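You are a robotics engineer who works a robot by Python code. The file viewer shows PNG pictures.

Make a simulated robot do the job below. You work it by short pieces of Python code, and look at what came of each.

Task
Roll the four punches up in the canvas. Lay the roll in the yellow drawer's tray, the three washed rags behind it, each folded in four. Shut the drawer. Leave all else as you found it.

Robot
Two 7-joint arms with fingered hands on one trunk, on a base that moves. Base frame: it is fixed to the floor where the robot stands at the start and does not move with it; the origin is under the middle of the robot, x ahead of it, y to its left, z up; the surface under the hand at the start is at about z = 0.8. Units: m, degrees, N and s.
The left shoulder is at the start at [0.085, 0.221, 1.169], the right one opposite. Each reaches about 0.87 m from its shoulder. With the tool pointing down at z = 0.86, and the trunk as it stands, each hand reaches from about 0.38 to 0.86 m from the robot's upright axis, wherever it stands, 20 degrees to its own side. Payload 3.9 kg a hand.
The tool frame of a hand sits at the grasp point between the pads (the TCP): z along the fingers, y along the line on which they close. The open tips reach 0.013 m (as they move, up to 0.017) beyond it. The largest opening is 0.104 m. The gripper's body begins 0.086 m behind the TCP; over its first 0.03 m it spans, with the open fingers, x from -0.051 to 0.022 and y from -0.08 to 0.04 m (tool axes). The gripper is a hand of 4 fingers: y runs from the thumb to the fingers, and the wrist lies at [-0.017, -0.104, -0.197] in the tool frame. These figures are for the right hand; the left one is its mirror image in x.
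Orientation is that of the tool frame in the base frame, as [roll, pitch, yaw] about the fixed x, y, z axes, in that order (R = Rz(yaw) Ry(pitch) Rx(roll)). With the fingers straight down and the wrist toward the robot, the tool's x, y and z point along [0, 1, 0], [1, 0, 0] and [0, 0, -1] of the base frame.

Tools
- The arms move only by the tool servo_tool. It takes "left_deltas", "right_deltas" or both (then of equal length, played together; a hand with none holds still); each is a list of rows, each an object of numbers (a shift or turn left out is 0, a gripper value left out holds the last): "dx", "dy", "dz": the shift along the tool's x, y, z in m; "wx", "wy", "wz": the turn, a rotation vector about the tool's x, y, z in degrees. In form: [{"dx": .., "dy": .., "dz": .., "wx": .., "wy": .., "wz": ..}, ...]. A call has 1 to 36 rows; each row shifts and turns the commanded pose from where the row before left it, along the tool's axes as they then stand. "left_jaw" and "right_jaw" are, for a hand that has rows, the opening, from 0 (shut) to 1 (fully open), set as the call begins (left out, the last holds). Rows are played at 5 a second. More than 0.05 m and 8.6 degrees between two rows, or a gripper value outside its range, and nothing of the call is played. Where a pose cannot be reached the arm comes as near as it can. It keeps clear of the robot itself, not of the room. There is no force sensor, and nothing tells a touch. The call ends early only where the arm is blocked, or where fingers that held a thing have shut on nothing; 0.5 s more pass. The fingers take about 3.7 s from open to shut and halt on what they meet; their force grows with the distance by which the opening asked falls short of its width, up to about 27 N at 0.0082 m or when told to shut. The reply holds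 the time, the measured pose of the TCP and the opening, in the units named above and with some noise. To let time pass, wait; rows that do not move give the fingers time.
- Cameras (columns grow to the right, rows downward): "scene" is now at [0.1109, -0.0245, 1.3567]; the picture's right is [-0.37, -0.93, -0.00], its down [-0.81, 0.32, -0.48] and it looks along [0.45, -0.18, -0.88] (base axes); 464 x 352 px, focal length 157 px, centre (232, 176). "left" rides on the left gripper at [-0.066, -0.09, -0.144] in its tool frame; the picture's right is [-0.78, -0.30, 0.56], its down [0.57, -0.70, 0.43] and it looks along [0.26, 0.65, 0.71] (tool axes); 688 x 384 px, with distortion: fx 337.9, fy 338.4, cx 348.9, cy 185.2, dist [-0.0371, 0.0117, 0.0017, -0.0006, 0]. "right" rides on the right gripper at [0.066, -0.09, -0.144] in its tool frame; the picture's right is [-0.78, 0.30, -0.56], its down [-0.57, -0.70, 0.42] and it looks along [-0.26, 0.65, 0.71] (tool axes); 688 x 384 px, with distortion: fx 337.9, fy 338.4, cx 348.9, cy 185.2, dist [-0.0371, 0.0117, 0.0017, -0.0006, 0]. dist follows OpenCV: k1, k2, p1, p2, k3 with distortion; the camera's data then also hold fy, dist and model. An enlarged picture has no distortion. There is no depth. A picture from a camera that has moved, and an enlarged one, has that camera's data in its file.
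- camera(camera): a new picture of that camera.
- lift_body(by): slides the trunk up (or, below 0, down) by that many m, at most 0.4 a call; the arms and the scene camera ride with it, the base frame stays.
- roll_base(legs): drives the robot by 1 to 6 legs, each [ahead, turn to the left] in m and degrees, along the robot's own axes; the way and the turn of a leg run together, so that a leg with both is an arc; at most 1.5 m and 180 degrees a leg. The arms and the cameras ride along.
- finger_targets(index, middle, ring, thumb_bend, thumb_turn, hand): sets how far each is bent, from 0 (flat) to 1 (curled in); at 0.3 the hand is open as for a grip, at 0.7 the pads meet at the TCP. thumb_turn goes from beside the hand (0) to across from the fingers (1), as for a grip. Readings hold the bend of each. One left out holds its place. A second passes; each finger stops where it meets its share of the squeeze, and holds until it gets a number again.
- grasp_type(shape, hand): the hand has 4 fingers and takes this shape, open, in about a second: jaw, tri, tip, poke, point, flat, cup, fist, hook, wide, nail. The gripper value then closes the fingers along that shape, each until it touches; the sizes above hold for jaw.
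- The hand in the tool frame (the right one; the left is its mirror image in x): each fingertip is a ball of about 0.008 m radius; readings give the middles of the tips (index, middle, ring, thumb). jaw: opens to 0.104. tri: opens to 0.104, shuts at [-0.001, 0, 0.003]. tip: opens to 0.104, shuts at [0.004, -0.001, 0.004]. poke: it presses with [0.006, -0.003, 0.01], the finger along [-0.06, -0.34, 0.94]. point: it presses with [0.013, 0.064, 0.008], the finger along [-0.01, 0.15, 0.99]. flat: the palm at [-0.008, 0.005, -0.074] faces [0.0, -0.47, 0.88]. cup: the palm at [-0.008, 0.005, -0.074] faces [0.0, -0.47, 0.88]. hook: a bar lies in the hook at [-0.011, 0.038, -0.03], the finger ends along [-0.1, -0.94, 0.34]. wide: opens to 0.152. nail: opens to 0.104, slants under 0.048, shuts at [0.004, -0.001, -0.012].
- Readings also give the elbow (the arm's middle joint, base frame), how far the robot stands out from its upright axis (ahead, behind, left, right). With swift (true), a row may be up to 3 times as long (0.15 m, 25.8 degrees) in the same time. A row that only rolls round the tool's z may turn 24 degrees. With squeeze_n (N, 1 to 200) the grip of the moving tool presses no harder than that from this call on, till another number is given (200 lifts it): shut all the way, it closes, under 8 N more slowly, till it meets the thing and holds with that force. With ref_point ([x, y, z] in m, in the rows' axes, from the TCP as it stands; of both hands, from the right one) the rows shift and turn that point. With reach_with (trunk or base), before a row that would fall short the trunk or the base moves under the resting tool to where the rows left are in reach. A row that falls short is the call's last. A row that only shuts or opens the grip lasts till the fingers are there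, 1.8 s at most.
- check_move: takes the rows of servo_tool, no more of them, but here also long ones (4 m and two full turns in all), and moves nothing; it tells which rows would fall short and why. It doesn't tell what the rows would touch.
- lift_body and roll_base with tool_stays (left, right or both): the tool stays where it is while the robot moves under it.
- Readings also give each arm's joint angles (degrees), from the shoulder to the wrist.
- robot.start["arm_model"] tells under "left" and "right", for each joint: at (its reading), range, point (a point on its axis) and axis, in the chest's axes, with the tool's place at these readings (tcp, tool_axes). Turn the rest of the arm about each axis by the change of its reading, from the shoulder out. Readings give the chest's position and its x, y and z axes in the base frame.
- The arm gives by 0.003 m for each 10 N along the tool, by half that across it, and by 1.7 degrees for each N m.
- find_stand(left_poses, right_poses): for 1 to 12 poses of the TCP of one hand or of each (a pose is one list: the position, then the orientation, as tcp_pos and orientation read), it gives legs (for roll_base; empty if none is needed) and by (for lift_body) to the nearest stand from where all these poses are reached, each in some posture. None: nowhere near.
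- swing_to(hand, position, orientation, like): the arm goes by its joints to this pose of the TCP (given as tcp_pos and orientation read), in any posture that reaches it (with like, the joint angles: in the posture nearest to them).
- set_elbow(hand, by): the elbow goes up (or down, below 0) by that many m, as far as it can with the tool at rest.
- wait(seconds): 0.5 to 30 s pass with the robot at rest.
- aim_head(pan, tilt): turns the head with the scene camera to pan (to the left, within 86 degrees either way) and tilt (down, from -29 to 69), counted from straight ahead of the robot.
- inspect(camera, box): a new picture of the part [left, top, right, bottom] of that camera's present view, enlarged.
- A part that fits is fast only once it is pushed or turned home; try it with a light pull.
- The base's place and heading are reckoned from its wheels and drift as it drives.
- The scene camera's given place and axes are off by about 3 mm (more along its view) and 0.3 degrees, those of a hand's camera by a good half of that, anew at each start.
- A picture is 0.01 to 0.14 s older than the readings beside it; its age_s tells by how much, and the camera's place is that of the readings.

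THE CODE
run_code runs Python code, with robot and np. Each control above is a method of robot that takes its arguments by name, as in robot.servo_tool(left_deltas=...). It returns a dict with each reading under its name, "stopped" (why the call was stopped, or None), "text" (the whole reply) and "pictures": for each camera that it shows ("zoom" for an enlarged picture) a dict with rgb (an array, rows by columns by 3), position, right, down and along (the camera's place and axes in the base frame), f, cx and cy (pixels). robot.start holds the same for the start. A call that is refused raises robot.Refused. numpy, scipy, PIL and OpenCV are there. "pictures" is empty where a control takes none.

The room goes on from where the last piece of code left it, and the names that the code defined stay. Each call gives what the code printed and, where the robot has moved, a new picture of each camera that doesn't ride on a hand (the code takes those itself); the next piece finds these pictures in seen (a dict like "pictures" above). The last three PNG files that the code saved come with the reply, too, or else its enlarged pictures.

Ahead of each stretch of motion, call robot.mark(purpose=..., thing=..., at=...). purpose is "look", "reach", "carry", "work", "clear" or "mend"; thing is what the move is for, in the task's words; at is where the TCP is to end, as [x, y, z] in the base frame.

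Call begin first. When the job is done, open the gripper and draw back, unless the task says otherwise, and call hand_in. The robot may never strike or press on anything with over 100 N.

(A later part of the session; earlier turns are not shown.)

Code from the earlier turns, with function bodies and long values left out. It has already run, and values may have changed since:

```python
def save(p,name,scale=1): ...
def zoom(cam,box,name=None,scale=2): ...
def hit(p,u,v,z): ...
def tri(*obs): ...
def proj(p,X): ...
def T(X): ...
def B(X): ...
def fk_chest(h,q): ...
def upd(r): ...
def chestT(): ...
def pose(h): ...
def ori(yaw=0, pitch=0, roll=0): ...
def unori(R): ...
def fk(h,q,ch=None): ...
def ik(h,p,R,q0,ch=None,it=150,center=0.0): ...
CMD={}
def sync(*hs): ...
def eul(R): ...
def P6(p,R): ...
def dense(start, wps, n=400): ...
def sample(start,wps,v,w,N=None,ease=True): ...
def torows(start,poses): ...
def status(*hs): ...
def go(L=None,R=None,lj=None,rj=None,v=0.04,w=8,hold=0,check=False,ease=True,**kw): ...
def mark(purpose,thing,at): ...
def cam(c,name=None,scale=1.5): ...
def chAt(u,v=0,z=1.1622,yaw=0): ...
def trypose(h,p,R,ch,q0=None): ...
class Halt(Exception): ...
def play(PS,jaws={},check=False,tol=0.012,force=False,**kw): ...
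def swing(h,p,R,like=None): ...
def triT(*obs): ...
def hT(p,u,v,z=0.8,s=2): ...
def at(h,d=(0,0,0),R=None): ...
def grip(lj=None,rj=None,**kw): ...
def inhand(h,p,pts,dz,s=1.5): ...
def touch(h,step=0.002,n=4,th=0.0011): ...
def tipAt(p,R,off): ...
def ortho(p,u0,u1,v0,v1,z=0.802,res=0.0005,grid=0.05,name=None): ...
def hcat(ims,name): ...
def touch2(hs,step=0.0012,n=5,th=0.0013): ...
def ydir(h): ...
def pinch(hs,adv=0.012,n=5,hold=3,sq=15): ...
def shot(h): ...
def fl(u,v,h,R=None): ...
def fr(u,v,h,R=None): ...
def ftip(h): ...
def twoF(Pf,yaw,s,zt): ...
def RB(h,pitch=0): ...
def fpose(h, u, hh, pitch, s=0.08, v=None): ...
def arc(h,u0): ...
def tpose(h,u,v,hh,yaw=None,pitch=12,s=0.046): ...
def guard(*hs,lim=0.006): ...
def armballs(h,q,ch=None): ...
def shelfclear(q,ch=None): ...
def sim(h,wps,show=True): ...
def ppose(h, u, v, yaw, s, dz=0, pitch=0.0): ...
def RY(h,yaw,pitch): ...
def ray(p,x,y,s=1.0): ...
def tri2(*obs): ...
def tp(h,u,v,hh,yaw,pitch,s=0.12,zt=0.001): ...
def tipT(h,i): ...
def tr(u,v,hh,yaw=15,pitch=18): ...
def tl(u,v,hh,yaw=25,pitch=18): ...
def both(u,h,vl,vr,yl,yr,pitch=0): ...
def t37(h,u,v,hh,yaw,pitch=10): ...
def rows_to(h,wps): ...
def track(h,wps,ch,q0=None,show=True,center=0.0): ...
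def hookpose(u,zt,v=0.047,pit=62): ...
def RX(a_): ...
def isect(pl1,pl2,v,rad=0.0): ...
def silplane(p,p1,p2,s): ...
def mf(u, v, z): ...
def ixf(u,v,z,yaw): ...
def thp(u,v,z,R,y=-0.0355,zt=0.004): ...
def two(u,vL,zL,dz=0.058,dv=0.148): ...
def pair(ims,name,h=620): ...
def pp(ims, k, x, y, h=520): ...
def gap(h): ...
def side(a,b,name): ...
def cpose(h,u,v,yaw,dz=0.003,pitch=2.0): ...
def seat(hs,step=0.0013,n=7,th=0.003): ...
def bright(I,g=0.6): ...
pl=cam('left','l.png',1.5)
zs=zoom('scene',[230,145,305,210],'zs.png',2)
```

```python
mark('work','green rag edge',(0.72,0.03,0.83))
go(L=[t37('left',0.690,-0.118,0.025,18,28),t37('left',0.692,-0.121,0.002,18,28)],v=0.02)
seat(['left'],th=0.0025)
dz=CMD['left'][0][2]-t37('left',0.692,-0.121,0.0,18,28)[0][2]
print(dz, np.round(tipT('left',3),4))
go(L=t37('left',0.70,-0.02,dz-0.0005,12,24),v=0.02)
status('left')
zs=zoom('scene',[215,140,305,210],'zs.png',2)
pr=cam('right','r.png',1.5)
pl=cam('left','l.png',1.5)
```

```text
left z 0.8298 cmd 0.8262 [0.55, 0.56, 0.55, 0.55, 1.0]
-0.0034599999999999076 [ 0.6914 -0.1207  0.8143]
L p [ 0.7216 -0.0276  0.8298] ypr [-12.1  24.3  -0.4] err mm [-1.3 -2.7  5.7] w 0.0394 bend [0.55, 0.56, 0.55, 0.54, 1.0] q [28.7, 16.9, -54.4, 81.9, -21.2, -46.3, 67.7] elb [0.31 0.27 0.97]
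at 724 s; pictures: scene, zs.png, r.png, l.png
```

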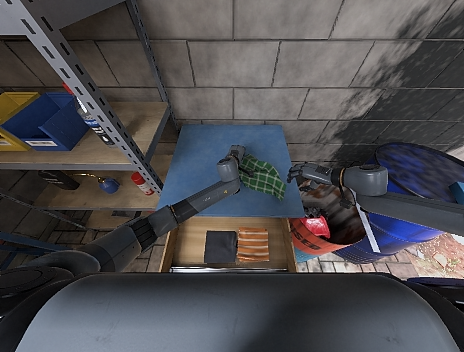

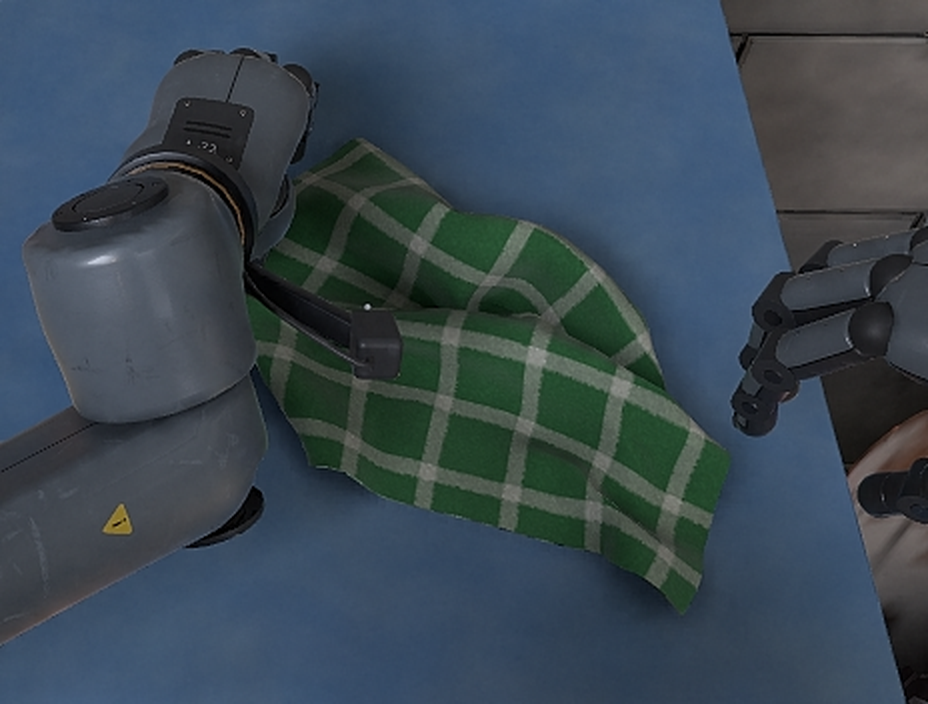

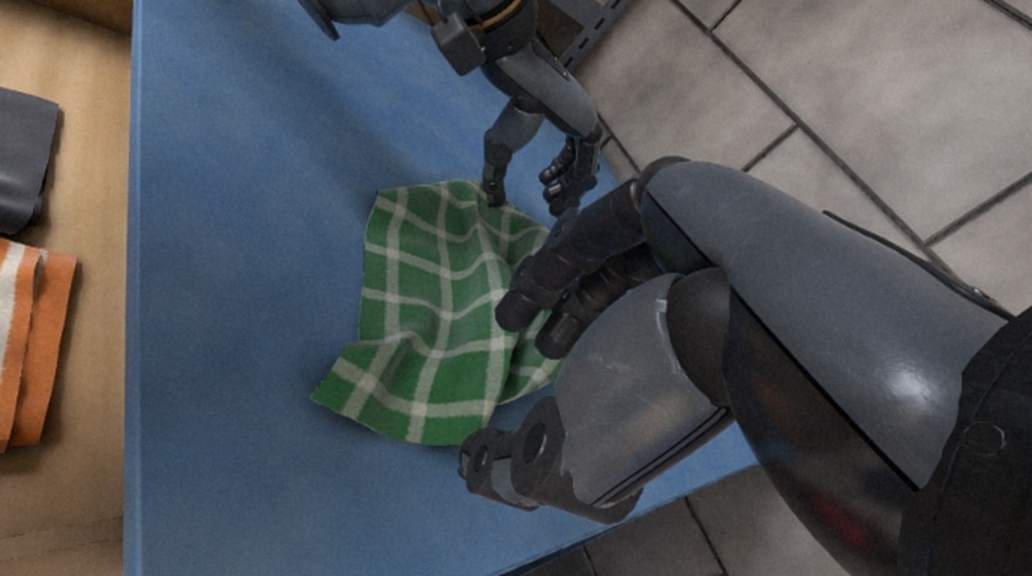

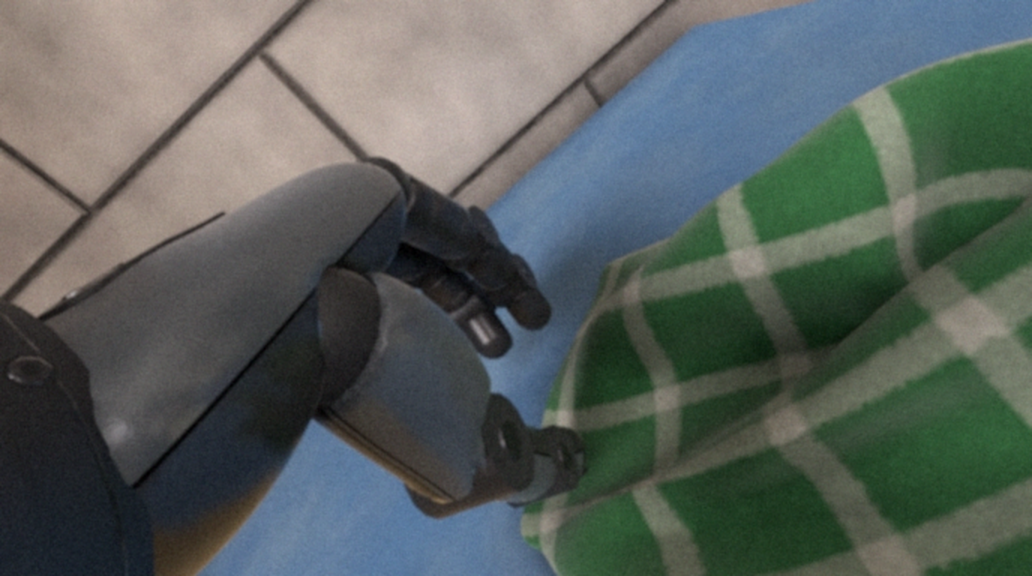

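```python
wp=[t37('left',0.725,0.07,-0.002,6,21),t37('left',0.755,0.175,-0.0015,2,20)]
track('left',wp,chestT(),center=0.01)
mark('work','green rag edge',wp[-1][0])
go(L=wp,v=0.022)
status('left')
zs=zoom('scene',[185,125,285,200],'zs.png',2)
pr=cam('right','r.png',1.5)
pl=cam('left','l.png',1.5)
```

```text
l [0.75 0.07 0.82] err 0.000 q [ 28.  24. -49.  84. -13. -47.  64.] elb [0.31 0.31 0.98] wr [0.58 0.1  0.97] clr 0.154
l [0.78 0.17 0.82] err 0.000 q [ 27.  32. -43.  82.  -5. -41.  60.] elb [0.3  0.35 1.  ] wr [0.61 0.2  0.97] clr 0.083
L p [0.7788 0.1726 0.8286] ypr [-1.9 20.2 -0.1] err mm [-0.5 -1.6  3.7] w 0.0381 bend [0.55, 0.56, 0.55, 0.56, 1.0] q [27.7, 34.0, -44.7, 83.1, -4.4, -41.5, 61.8] elb [0.31 0.36 1.  ]
at 727 s; pictures: scene, zs.png, r.png, l.png
```

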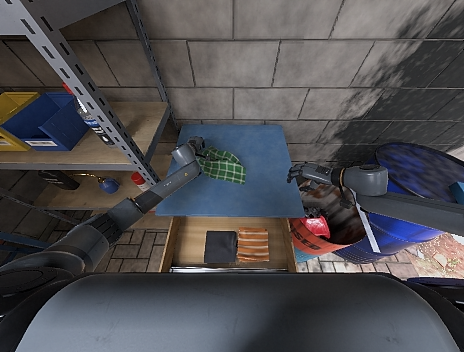

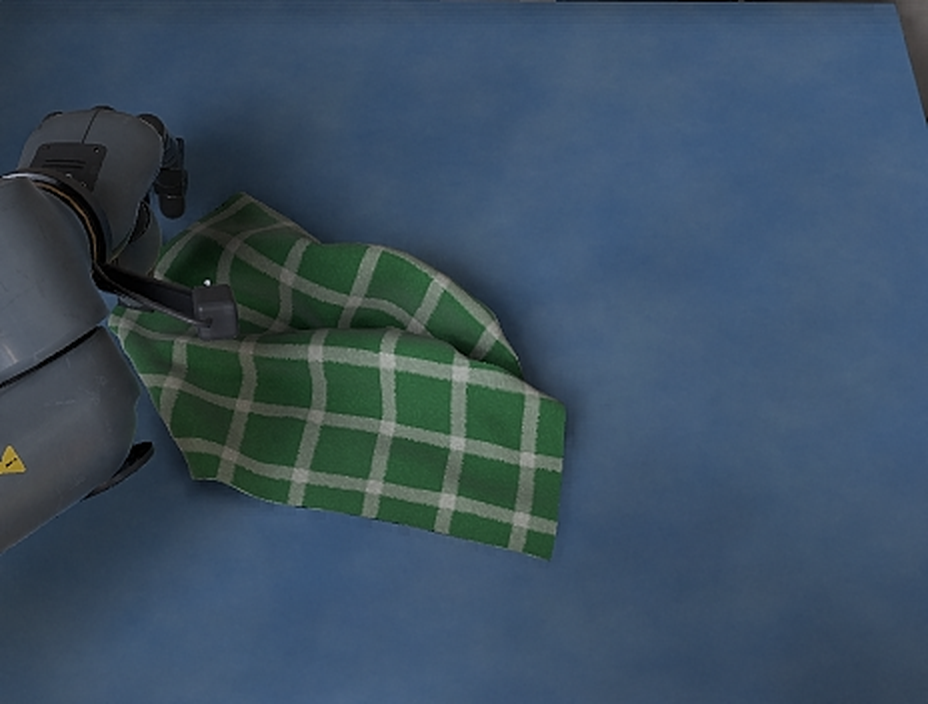

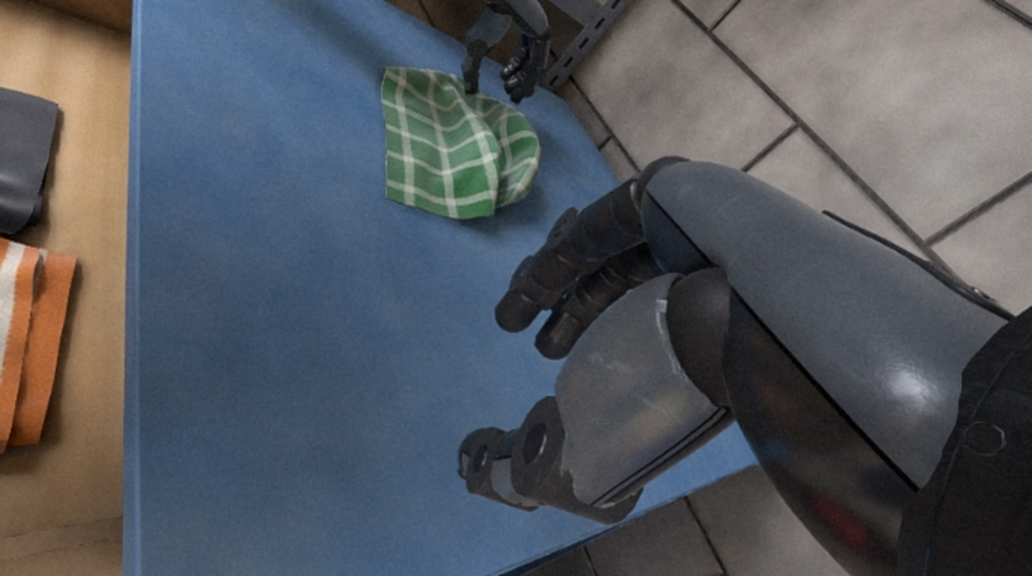

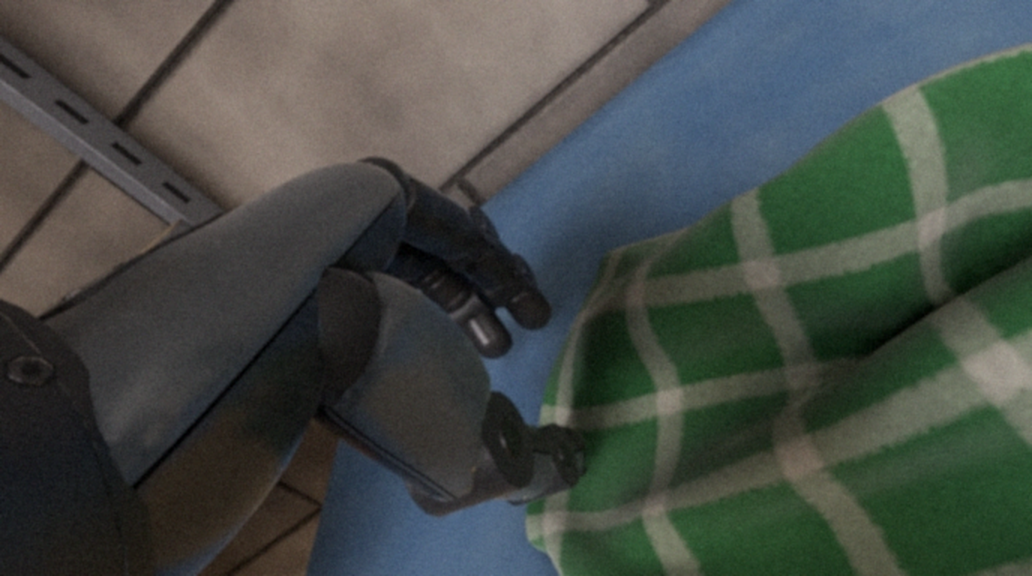

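```python
I=ortho(zs,0.55,0.92,-0.15,0.25,z=0.804,res=0.0005,name='o.png')
c1=hT(zs,550,560,0.804,2); print(c1)
c1h=c1+np.array([0.008,0.003,0])
mark('reach','green rag corner',(c1h[0]+0.02,c1h[1]+0.01,0.86))
go(R=t37('right',c1h[0]-0.005,c1h[1]-0.012,0.035,25,18),v=0.04,hold=1)
pr=cam('right','r.png',1.5)
print(hT(pr,0,0,0.804,1.5))
```

```text
[ 0.5806 -0.0489  0.804 ]
[0.5744 0.2096 0.804 ]
at 729 s; pictures: scene, o.png, r.png
```

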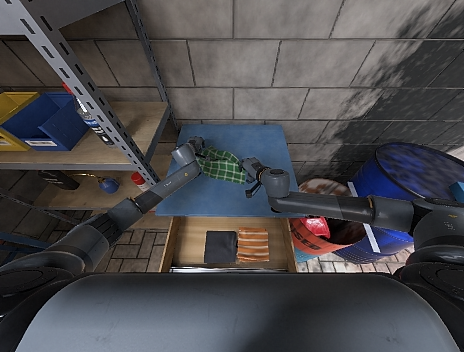

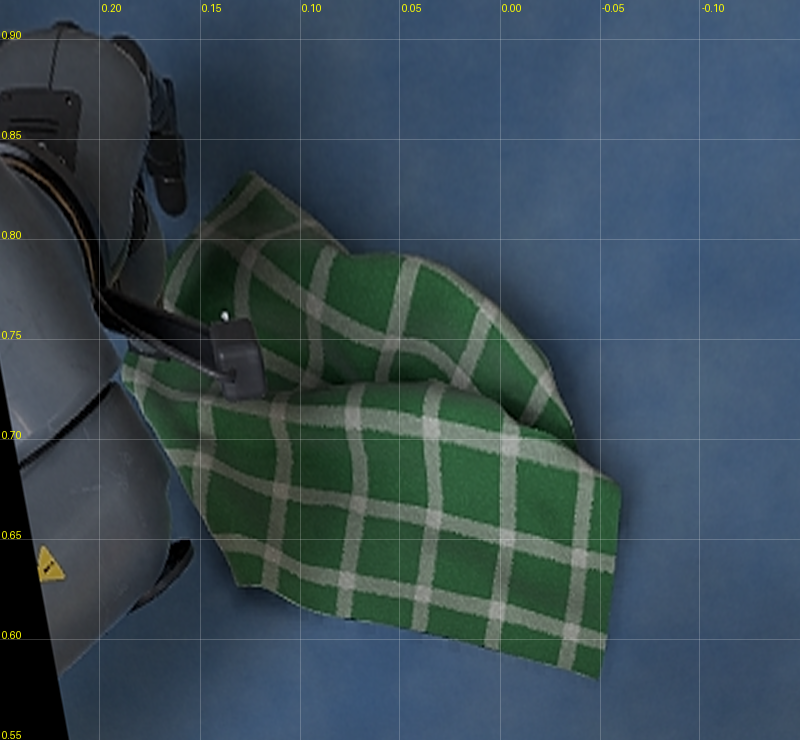

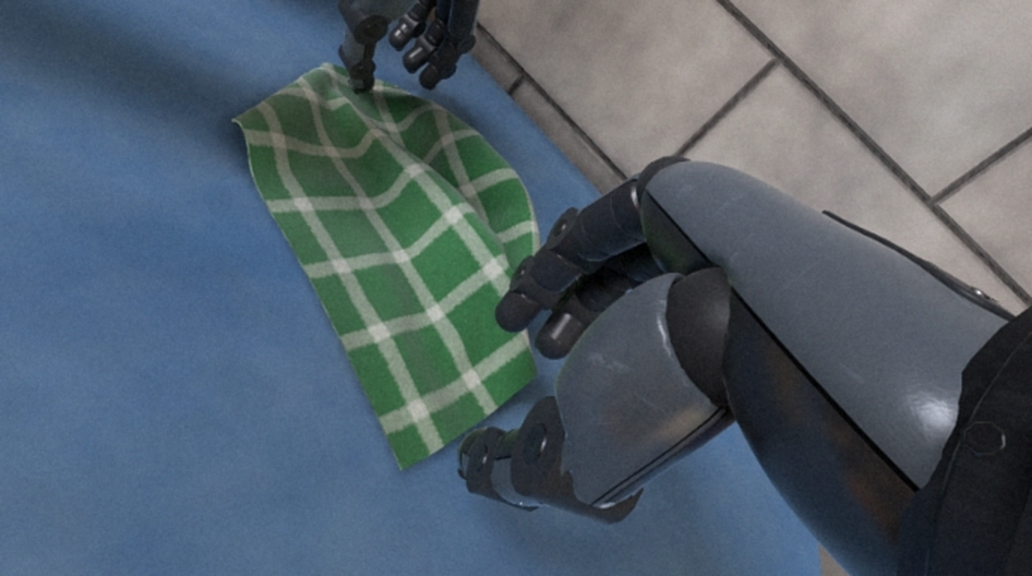

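```python
c=hT(pr,401,470,0.803,1.5); print('c1',c)
u0,v0=c[0]+0.011,c[1]+0.007
go(R=[t37('right',u0,v0,0.012,25,18),t37('right',u0,v0,0.003,25,18)],L=[at('left',(0,0,0.035))],v=0.02)
seat(['right'],th=0.0022)
dz=CMD['right'][0][2]-t37('right',u0,v0,0.0,25,18)[0][2]; print(dz)
wp=[t37('right',0.535,-0.05,dz-0.0003,28,17),t37('right',0.505,-0.11,dz-0.0003,38,16),t37('right',0.505,-0.20,dz-0.0003,48,16)]
track('right',wp,chestT(),center=0.01)
mark('work','green rag corner',wp[-1][0])
go(R=wp,L=[(np.array([0.66,0.16,0.90]),ori(-15,12,0))],v=0.022)
status()
zs=zoom('scene',[200,135,300,210],'zs.png',2)
pr=cam('right','r.png',1.5)
pl=cam('left','l.png',1.5)
```

```text
c1 [ 0.5867 -0.0445  0.803 ]
right z 0.8231 cmd 0.8205 [0.55, 0.55, 0.55, 0.56, 1.0]
-0.0011599999999999389
r [ 0.56 -0.04  0.82] err 0.000 q [ 27.  56. -75. 119. -16. -44.  78.] elb [ 0.28 -0.43  1.05] wr [ 0.43 -0.13  0.98] 
r [ 0.52 -0.09  0.82] err 0.000 q [ 20.  70. -70. 124. -15. -27.  73.] elb [ 0.24 -0.48  1.1 ] wr [ 0.41 -0.2   0.98] 
r [ 0.52 -0.18  0.82] err 0.000 q [ 10.  82. -59. 118. -16.  -1.  71.] elb [ 0.2  -0.5   1.15] wr [ 0.43 -0.31  0.98] 
L p [0.6582 0.1607 0.8998] ypr [-15.1  12.1   0.1] err mm [-1.8  0.7 -0.2] w 0.0389 bend [0.55, 0.56, 0.55, 0.56, 1.0] q [21.0, 54.3, -43.0, 118.9, 17.8, -54.4, 49.7] elb [0.26 0.44 1.05]
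R p [ 0.5217 -0.1795  0.8219] ypr [47.9 16.1  0.1] err mm [-0.1  1.8  2.5] w 0.0392 bend [0.55, 0.55, 0.55, 0.55, 1.0] q [10.5, 82.4, -58.0, 116.5, -29.1, 1.5, 84.7] elb [ 0.2  -0.5   1.15]
at 734 s; pictures: scene, zs.png, r.png, l.png
```

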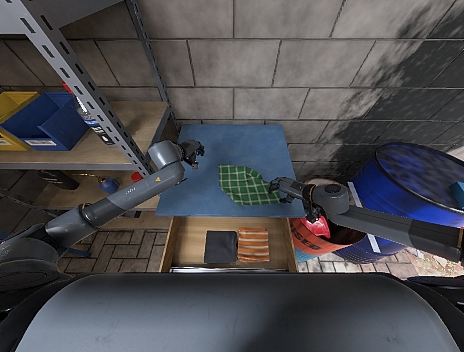

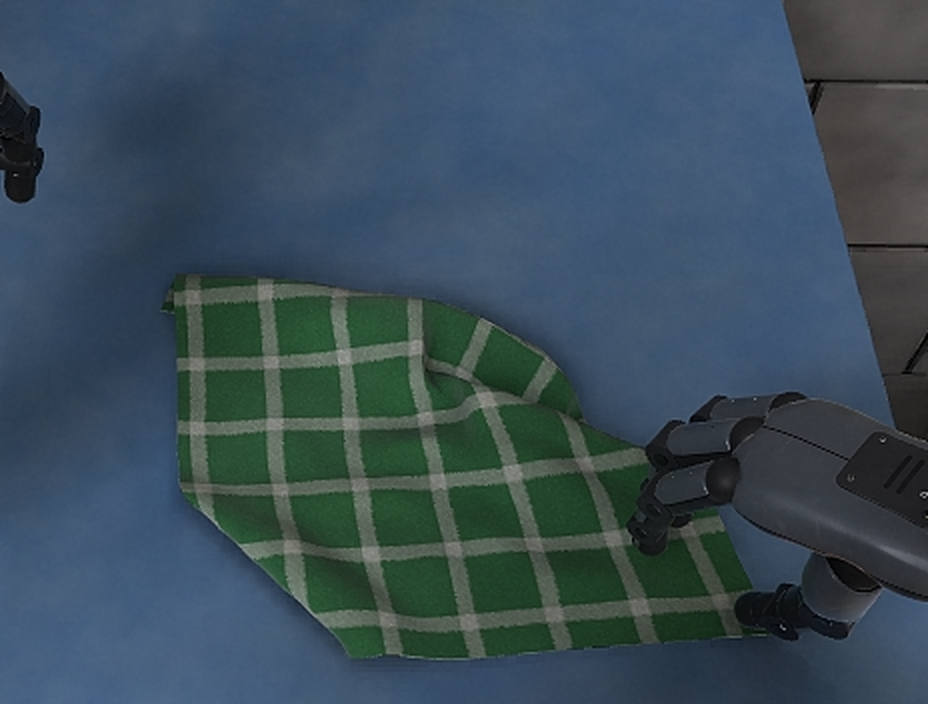

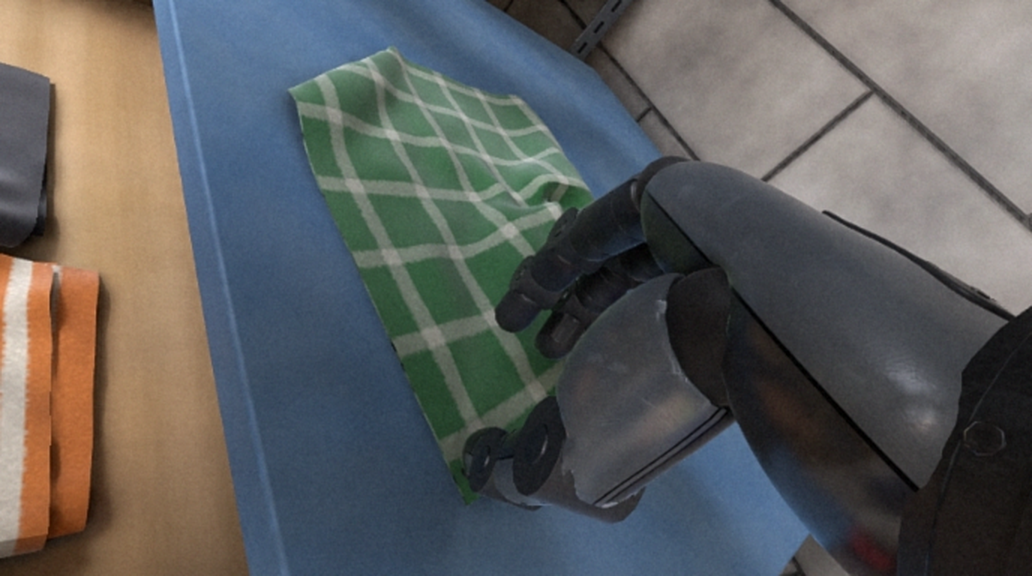

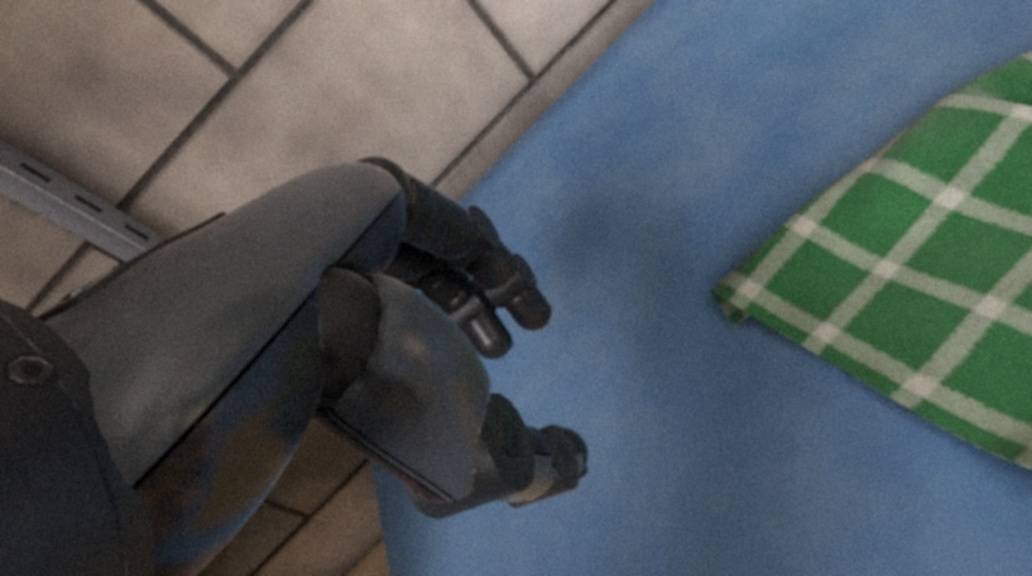

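```python
zs=zoom('scene',[213,158,283,211],'zs.png',2)
I=ortho(zs,0.45,0.78,-0.25,0.13,z=0.804,res=0.0004,name='o.png')
z2=zoom('right',[170,15,420,170],'z2.png',1.5)
```

```text
at 734 s; pictures: zs.png, o.png, z2.png
```

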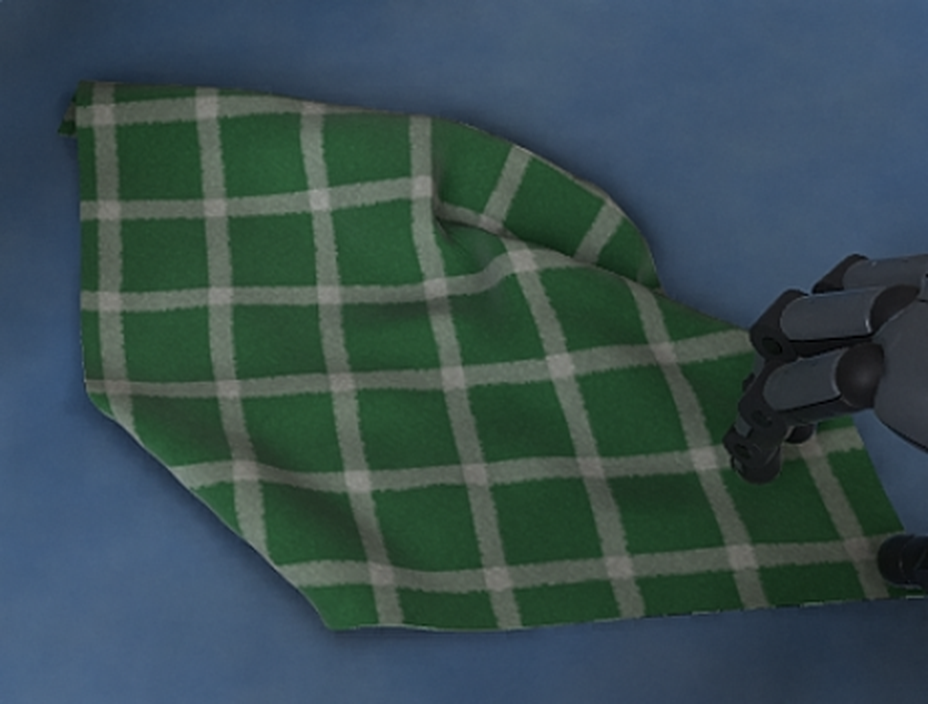

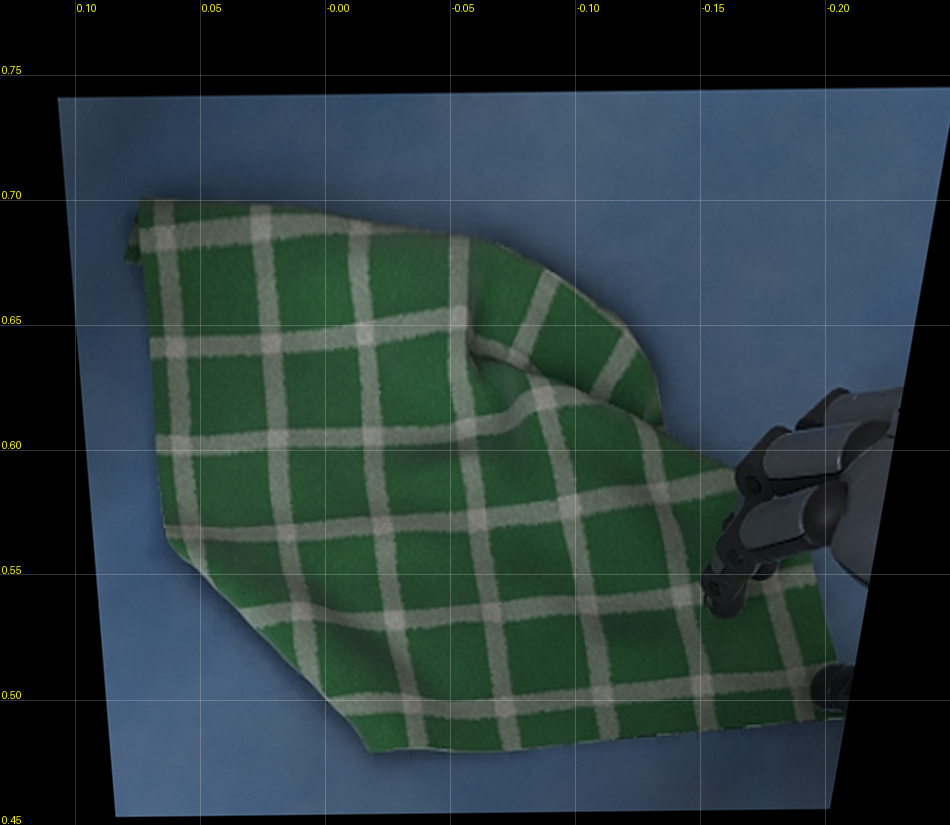

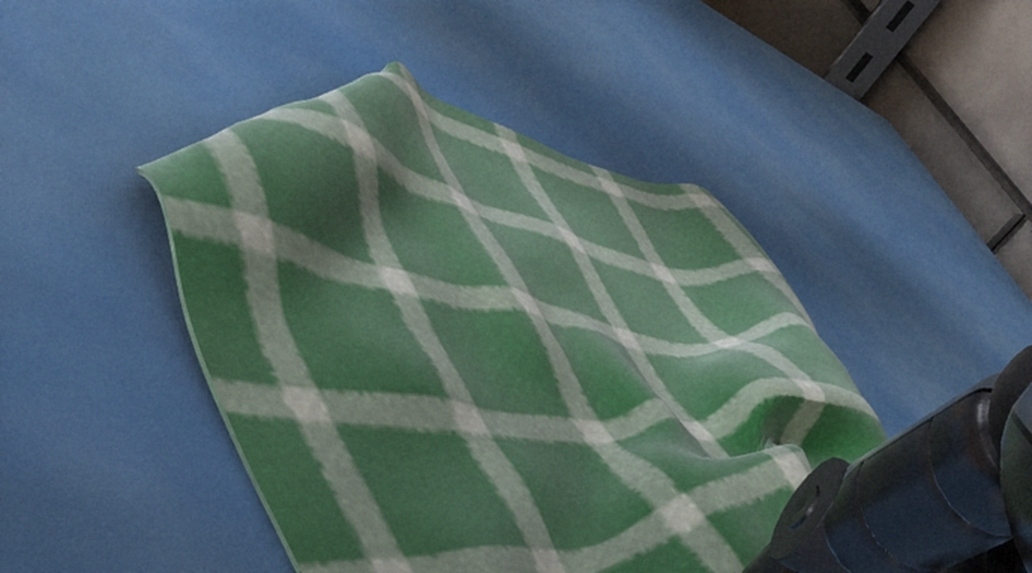

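```python
mark('reach','green rag far part',(0.655,-0.12,0.86))
go(R=[at('right',(0.004,0,0.025)),t37('right',0.575,-0.165,0.055,30,16),t37('right',0.628,-0.128,0.045,15,18)],v=0.035,hold=1)
pr=cam('right','r.png',1.5)
zr=zoom('right',[200,170,450,340],'zr.png',1.5)
pl=cam('left','l.png',1.5)
```

```text
at 736 s; pictures: scene, r.png, zr.png, l.png
```

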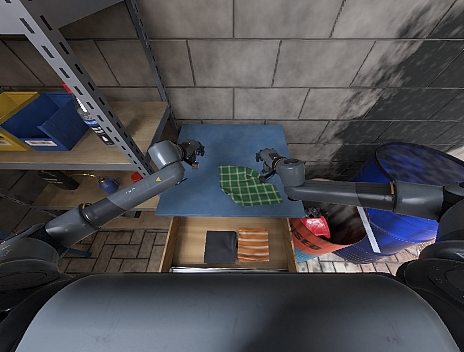

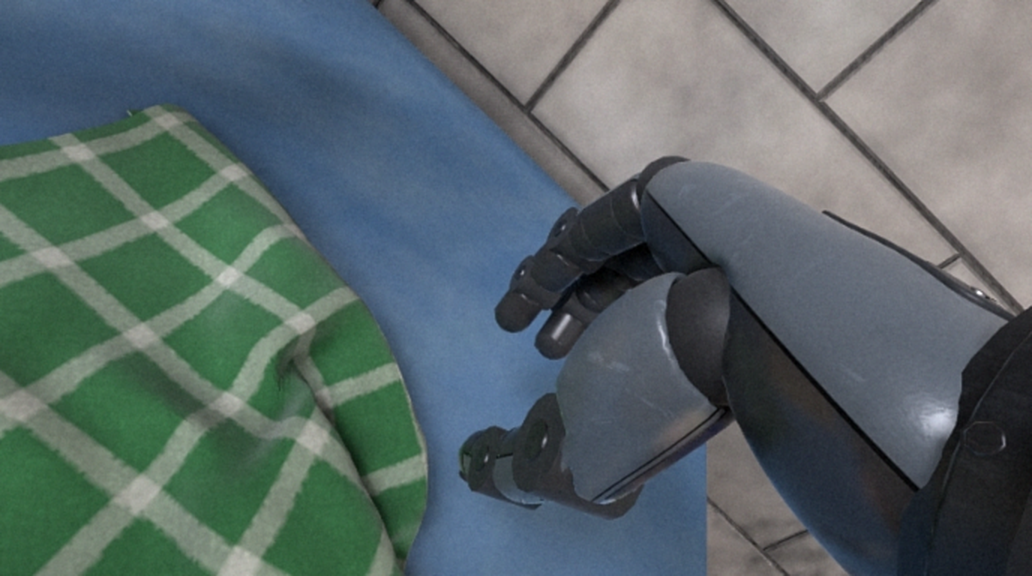

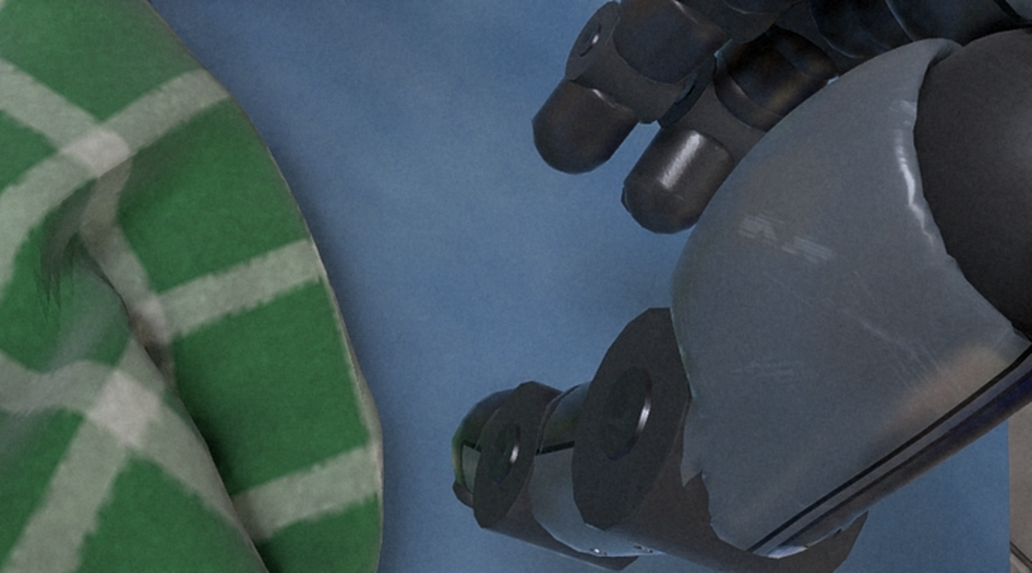

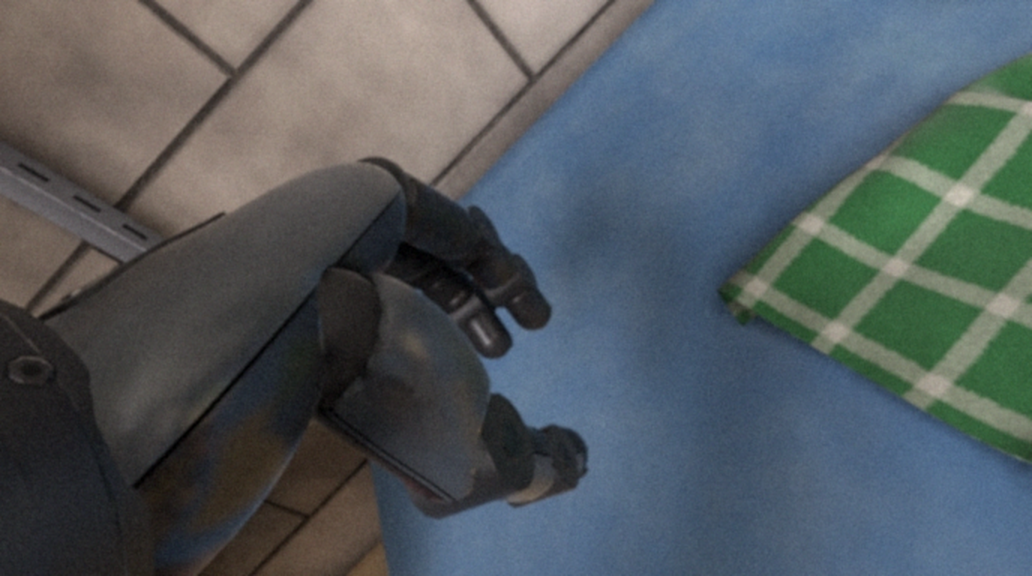

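```python
zs2=zoom('scene',[213,158,283,211],'zs.png',2)
print('s2 far',tri2((pr,422,468,1.5),(zs,613,207,2)))
print('s3 far',tri2((pr,395,372,1.5),(zs,522,150,2)))
print('x34',tri2((pr,313,437,1.5),(zs,522,260,2)))
print('x45',tri2((pr,300,322,1.5),(zs,422,186,2)))
print('x44',tri2((pr,227,405,1.5),(zs,434,287,2)))
print('x55',tri2((pr,228,277,1.5),(pl,1003,303,1.5)),'x65',tri2((pr,152,220,1.5),(pl,893,267,1.5)))
for z in (0.805,0.815,0.825): print(z,hT(pr,422,468,z,1.5),hT(pr,313,437,z,1.5),hT(pr,370,487,z,1.5))
```

```text
s2 far (array([ 0.6245, -0.1163,  0.8328]), np.float64(0.9))
s3 far (array([ 0.6549, -0.0874,  0.8251]), np.float64(0.7))
x34 (array([ 0.6093, -0.0841,  0.8249]), np.float64(1.9))
x45 (array([ 0.6368, -0.051 ,  0.8286]), np.float64(1.2))
x44 (array([ 0.6109, -0.0553,  0.8045]), np.float64(1.4))
x55 (array([ 0.6363, -0.0029,  0.7901]), np.float64(22.3)) x65 (array([0.6474, 0.0228, 0.8042]), np.float64(1.2))
0.805 [ 0.6474 -0.1224  0.805 ] [ 0.6251 -0.0831  0.805 ] [ 0.6259 -0.1106  0.805 ]
0.815 [ 0.6394 -0.1206  0.815 ] [ 0.6183 -0.0835  0.815 ] [ 0.6191 -0.1094  0.815 ]
0.825 [ 0.6313 -0.1187  0.825 ] [ 0.6116 -0.084   0.825 ] [ 0.6123 -0.1083  0.825 ]
at 736 s; pictures: zs.png
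```

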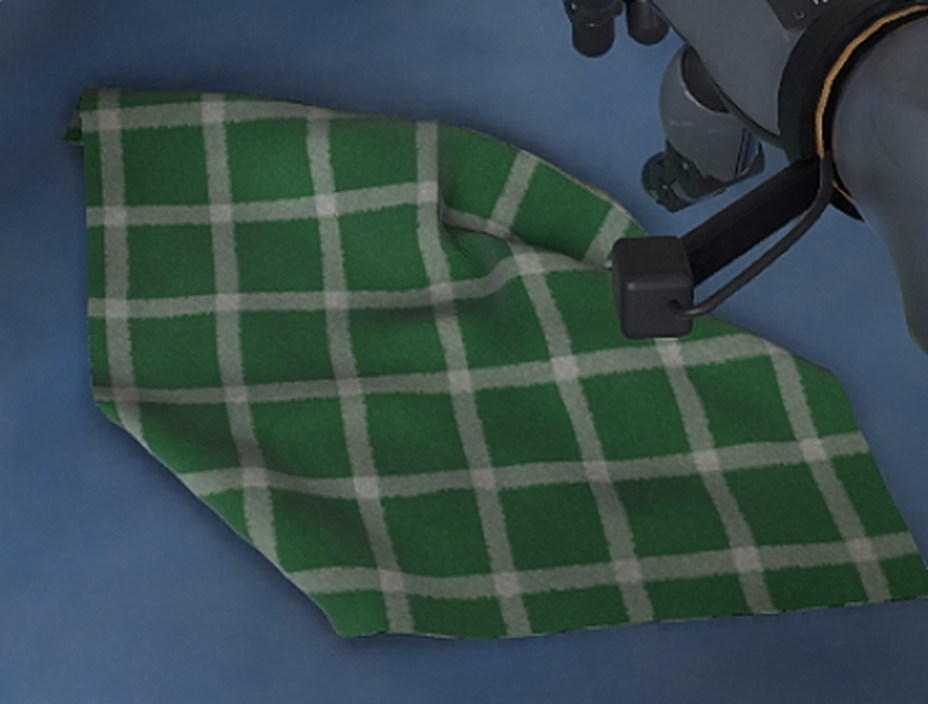

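```python
mark('work','green rag far part',(0.73,-0.125,0.82))
go(R=[t37('right',0.624,-0.104,0.024,12,20),t37('right',0.636,-0.108,0.005,10,20)],v=0.015)
seat(['right'],th=0.0022)
dz=CMD['right'][0][2]-t37('right',0.636,-0.108,0.0,10,20)[0][2]; print(dz)
go(R=[t37('right',0.71,-0.135,dz-0.0003,8,19)],v=0.018)
status('right')
zs=zoom('scene',[208,150,288,211],'zs.png',2)
pr=cam('right','r.png',1.5)
```

```text
right z 0.8248 cmd 0.8221 [0.55, 0.55, 0.55, 0.55, 1.0]
-0.00046000000000001595
R p [ 0.7342 -0.1307  0.8248] ypr [ 8.2 19.   0.2] err mm [-0.1  0.9  3.4] w 0.0389 bend [0.55, 0.55, 0.55, 0.55, 1.0] q [47.7, 54.2, -81.9, 93.8, -6.0, -40.3, 97.3] elb [ 0.36 -0.41  1.1 ]
at 740 s; pictures: scene, zs.png, r.png
```

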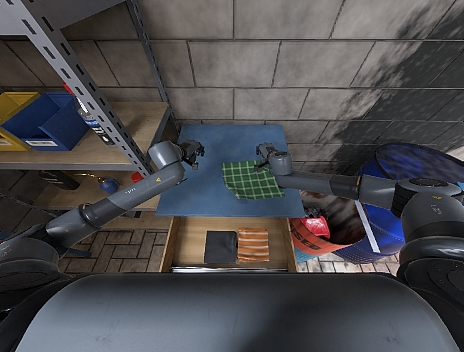

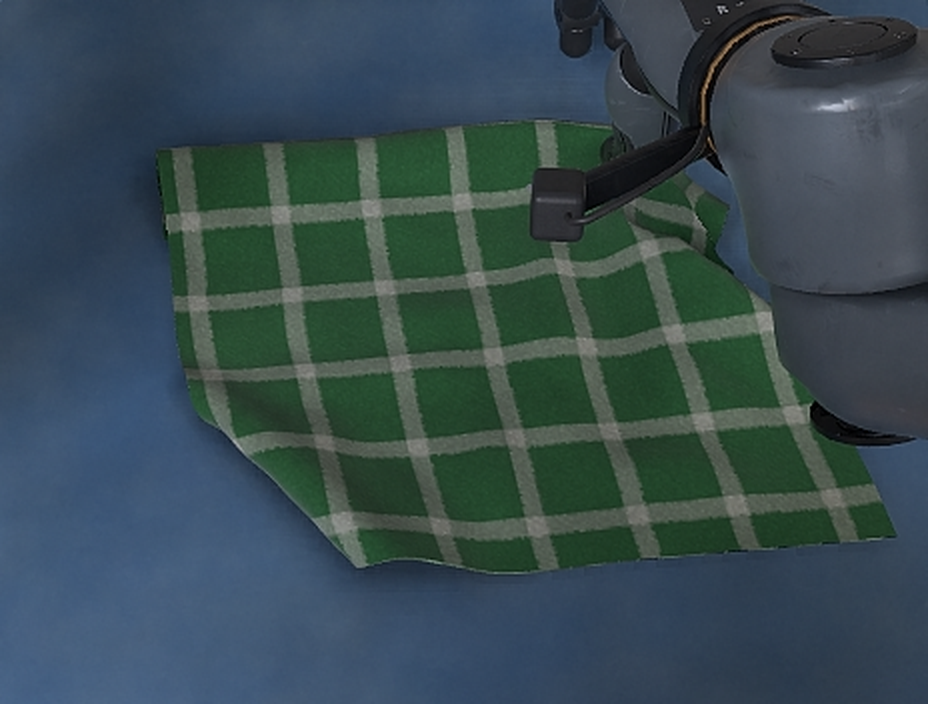

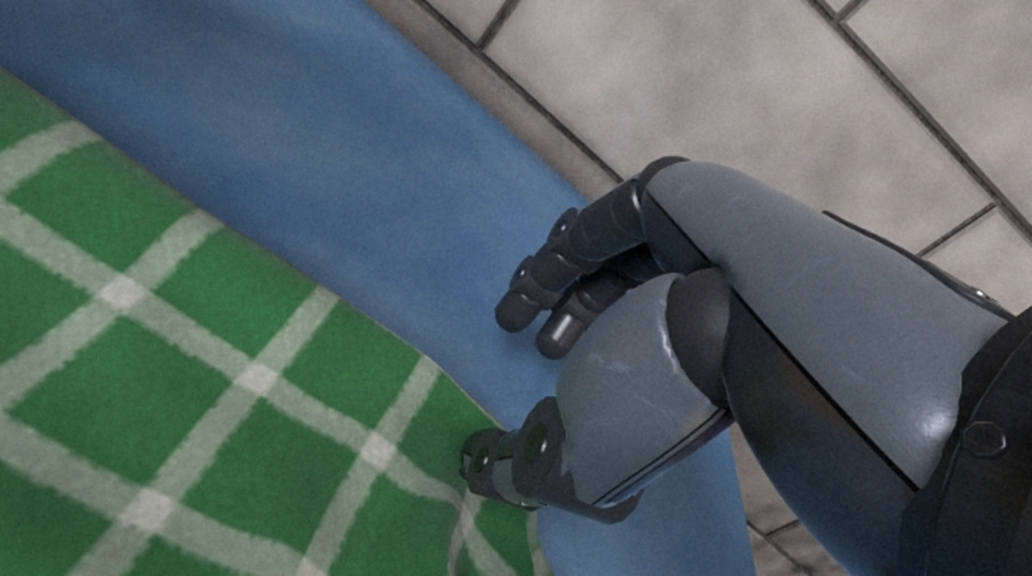

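```python
print(hT(zs,700,216,0.812,2),hT(zs,652,248,0.82,2),hT(zs,728,207,0.81,2))
mark('reach','green rag right edge',(0.69,-0.18,0.86))
go(R=[at('right',(0,0,0.02)),t37('right',0.675,-0.195,0.045,20,20)],v=0.03,hold=1)
zs=zoom('scene',[208,150,288,211],'zs.png',2)
pr=cam('right','r.png',1.5)
```

```text
[ 0.6694 -0.1675  0.812 ] [ 0.6465 -0.1436  0.82  ] [ 0.6759 -0.1805  0.81  ]
at 742 s; pictures: scene, zs.png, r.png
```

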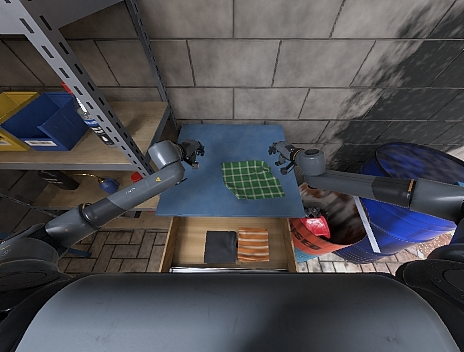

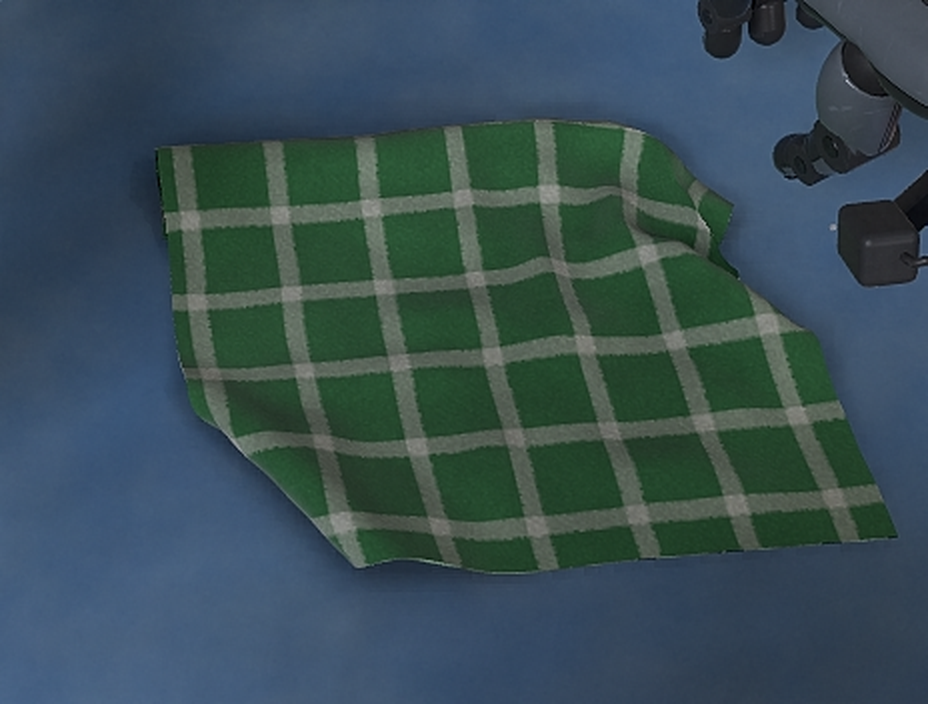

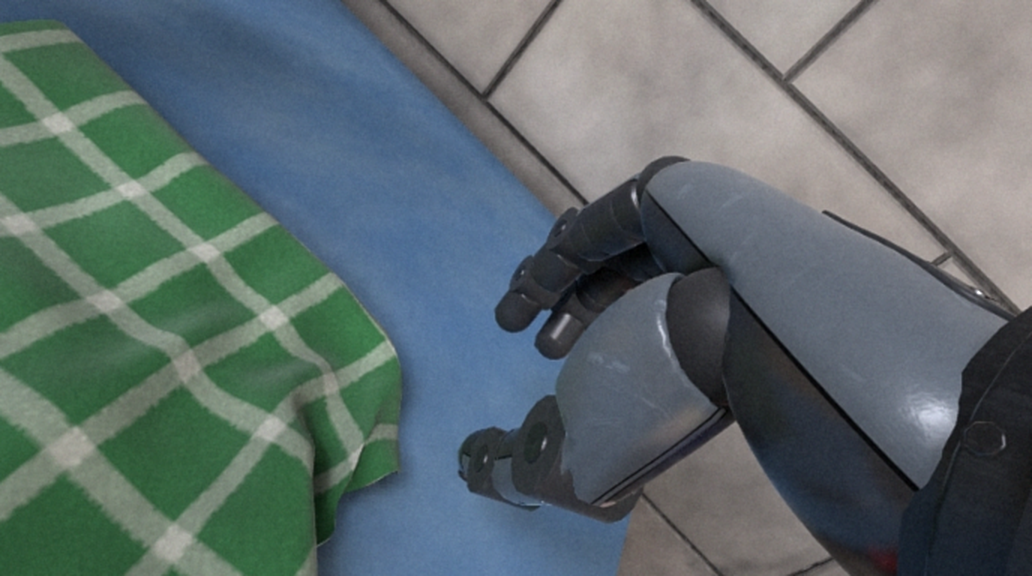

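```python
print(tri2((pr,357,448,1.5),(zs,700,218,2)),tri2((pr,398,470,1.5),(zs,733,203,2)),tri2((pr,270,430,1.5),(zs,650,253,2)))
x=hT(pr,365,450,0.809,1.5); print(x)
u0,v0=x[0]+0.002,x[1]+0.001
mark('work','green rag right edge',(u0+0.07,v0-0.02,0.82))
go(R=[t37('right',u0-0.003,v0,0.025,15,20),t37('right',u0,v0,0.004,12,20)],v=0.018)
seat(['right'],th=0.0022)
dz=CMD['right'][0][2]-t37('right',u0,v0,0.0,12,20)[0][2]; print(dz)
go(R=[t37('right',u0+0.06,v0-0.028,dz-0.0003,10,19)],v=0.018)
status('right')
zs=zoom('scene',[208,146,288,207],'zs.png',2)
pr=cam('right','r.png',1.5)
```

```text
(array([ 0.6636, -0.1646,  0.8217]), np.float64(2.5)) (array([ 0.672 , -0.1798,  0.8199]), np.float64(1.7)) (array([ 0.6474, -0.1424,  0.8188]), np.float64(2.3))
[ 0.6786 -0.1668  0.809 ]
right z 0.8256 cmd 0.8232 [0.55, 0.55, 0.55, 0.55, 1.0]
0.0006199999999999539
R p [ 0.7643 -0.188   0.8262] ypr [ 9.9 19.   0.1] err mm [-0.5  1.6  3.8] w 0.0378 bend [0.55, 0.55, 0.55, 0.56, 1.0] q [47.7, 57.9, -80.4, 87.0, -5.2, -28.3, 95.8] elb [ 0.35 -0.42  1.12]
at 746 s; pictures: scene, zs.png, r.png
```

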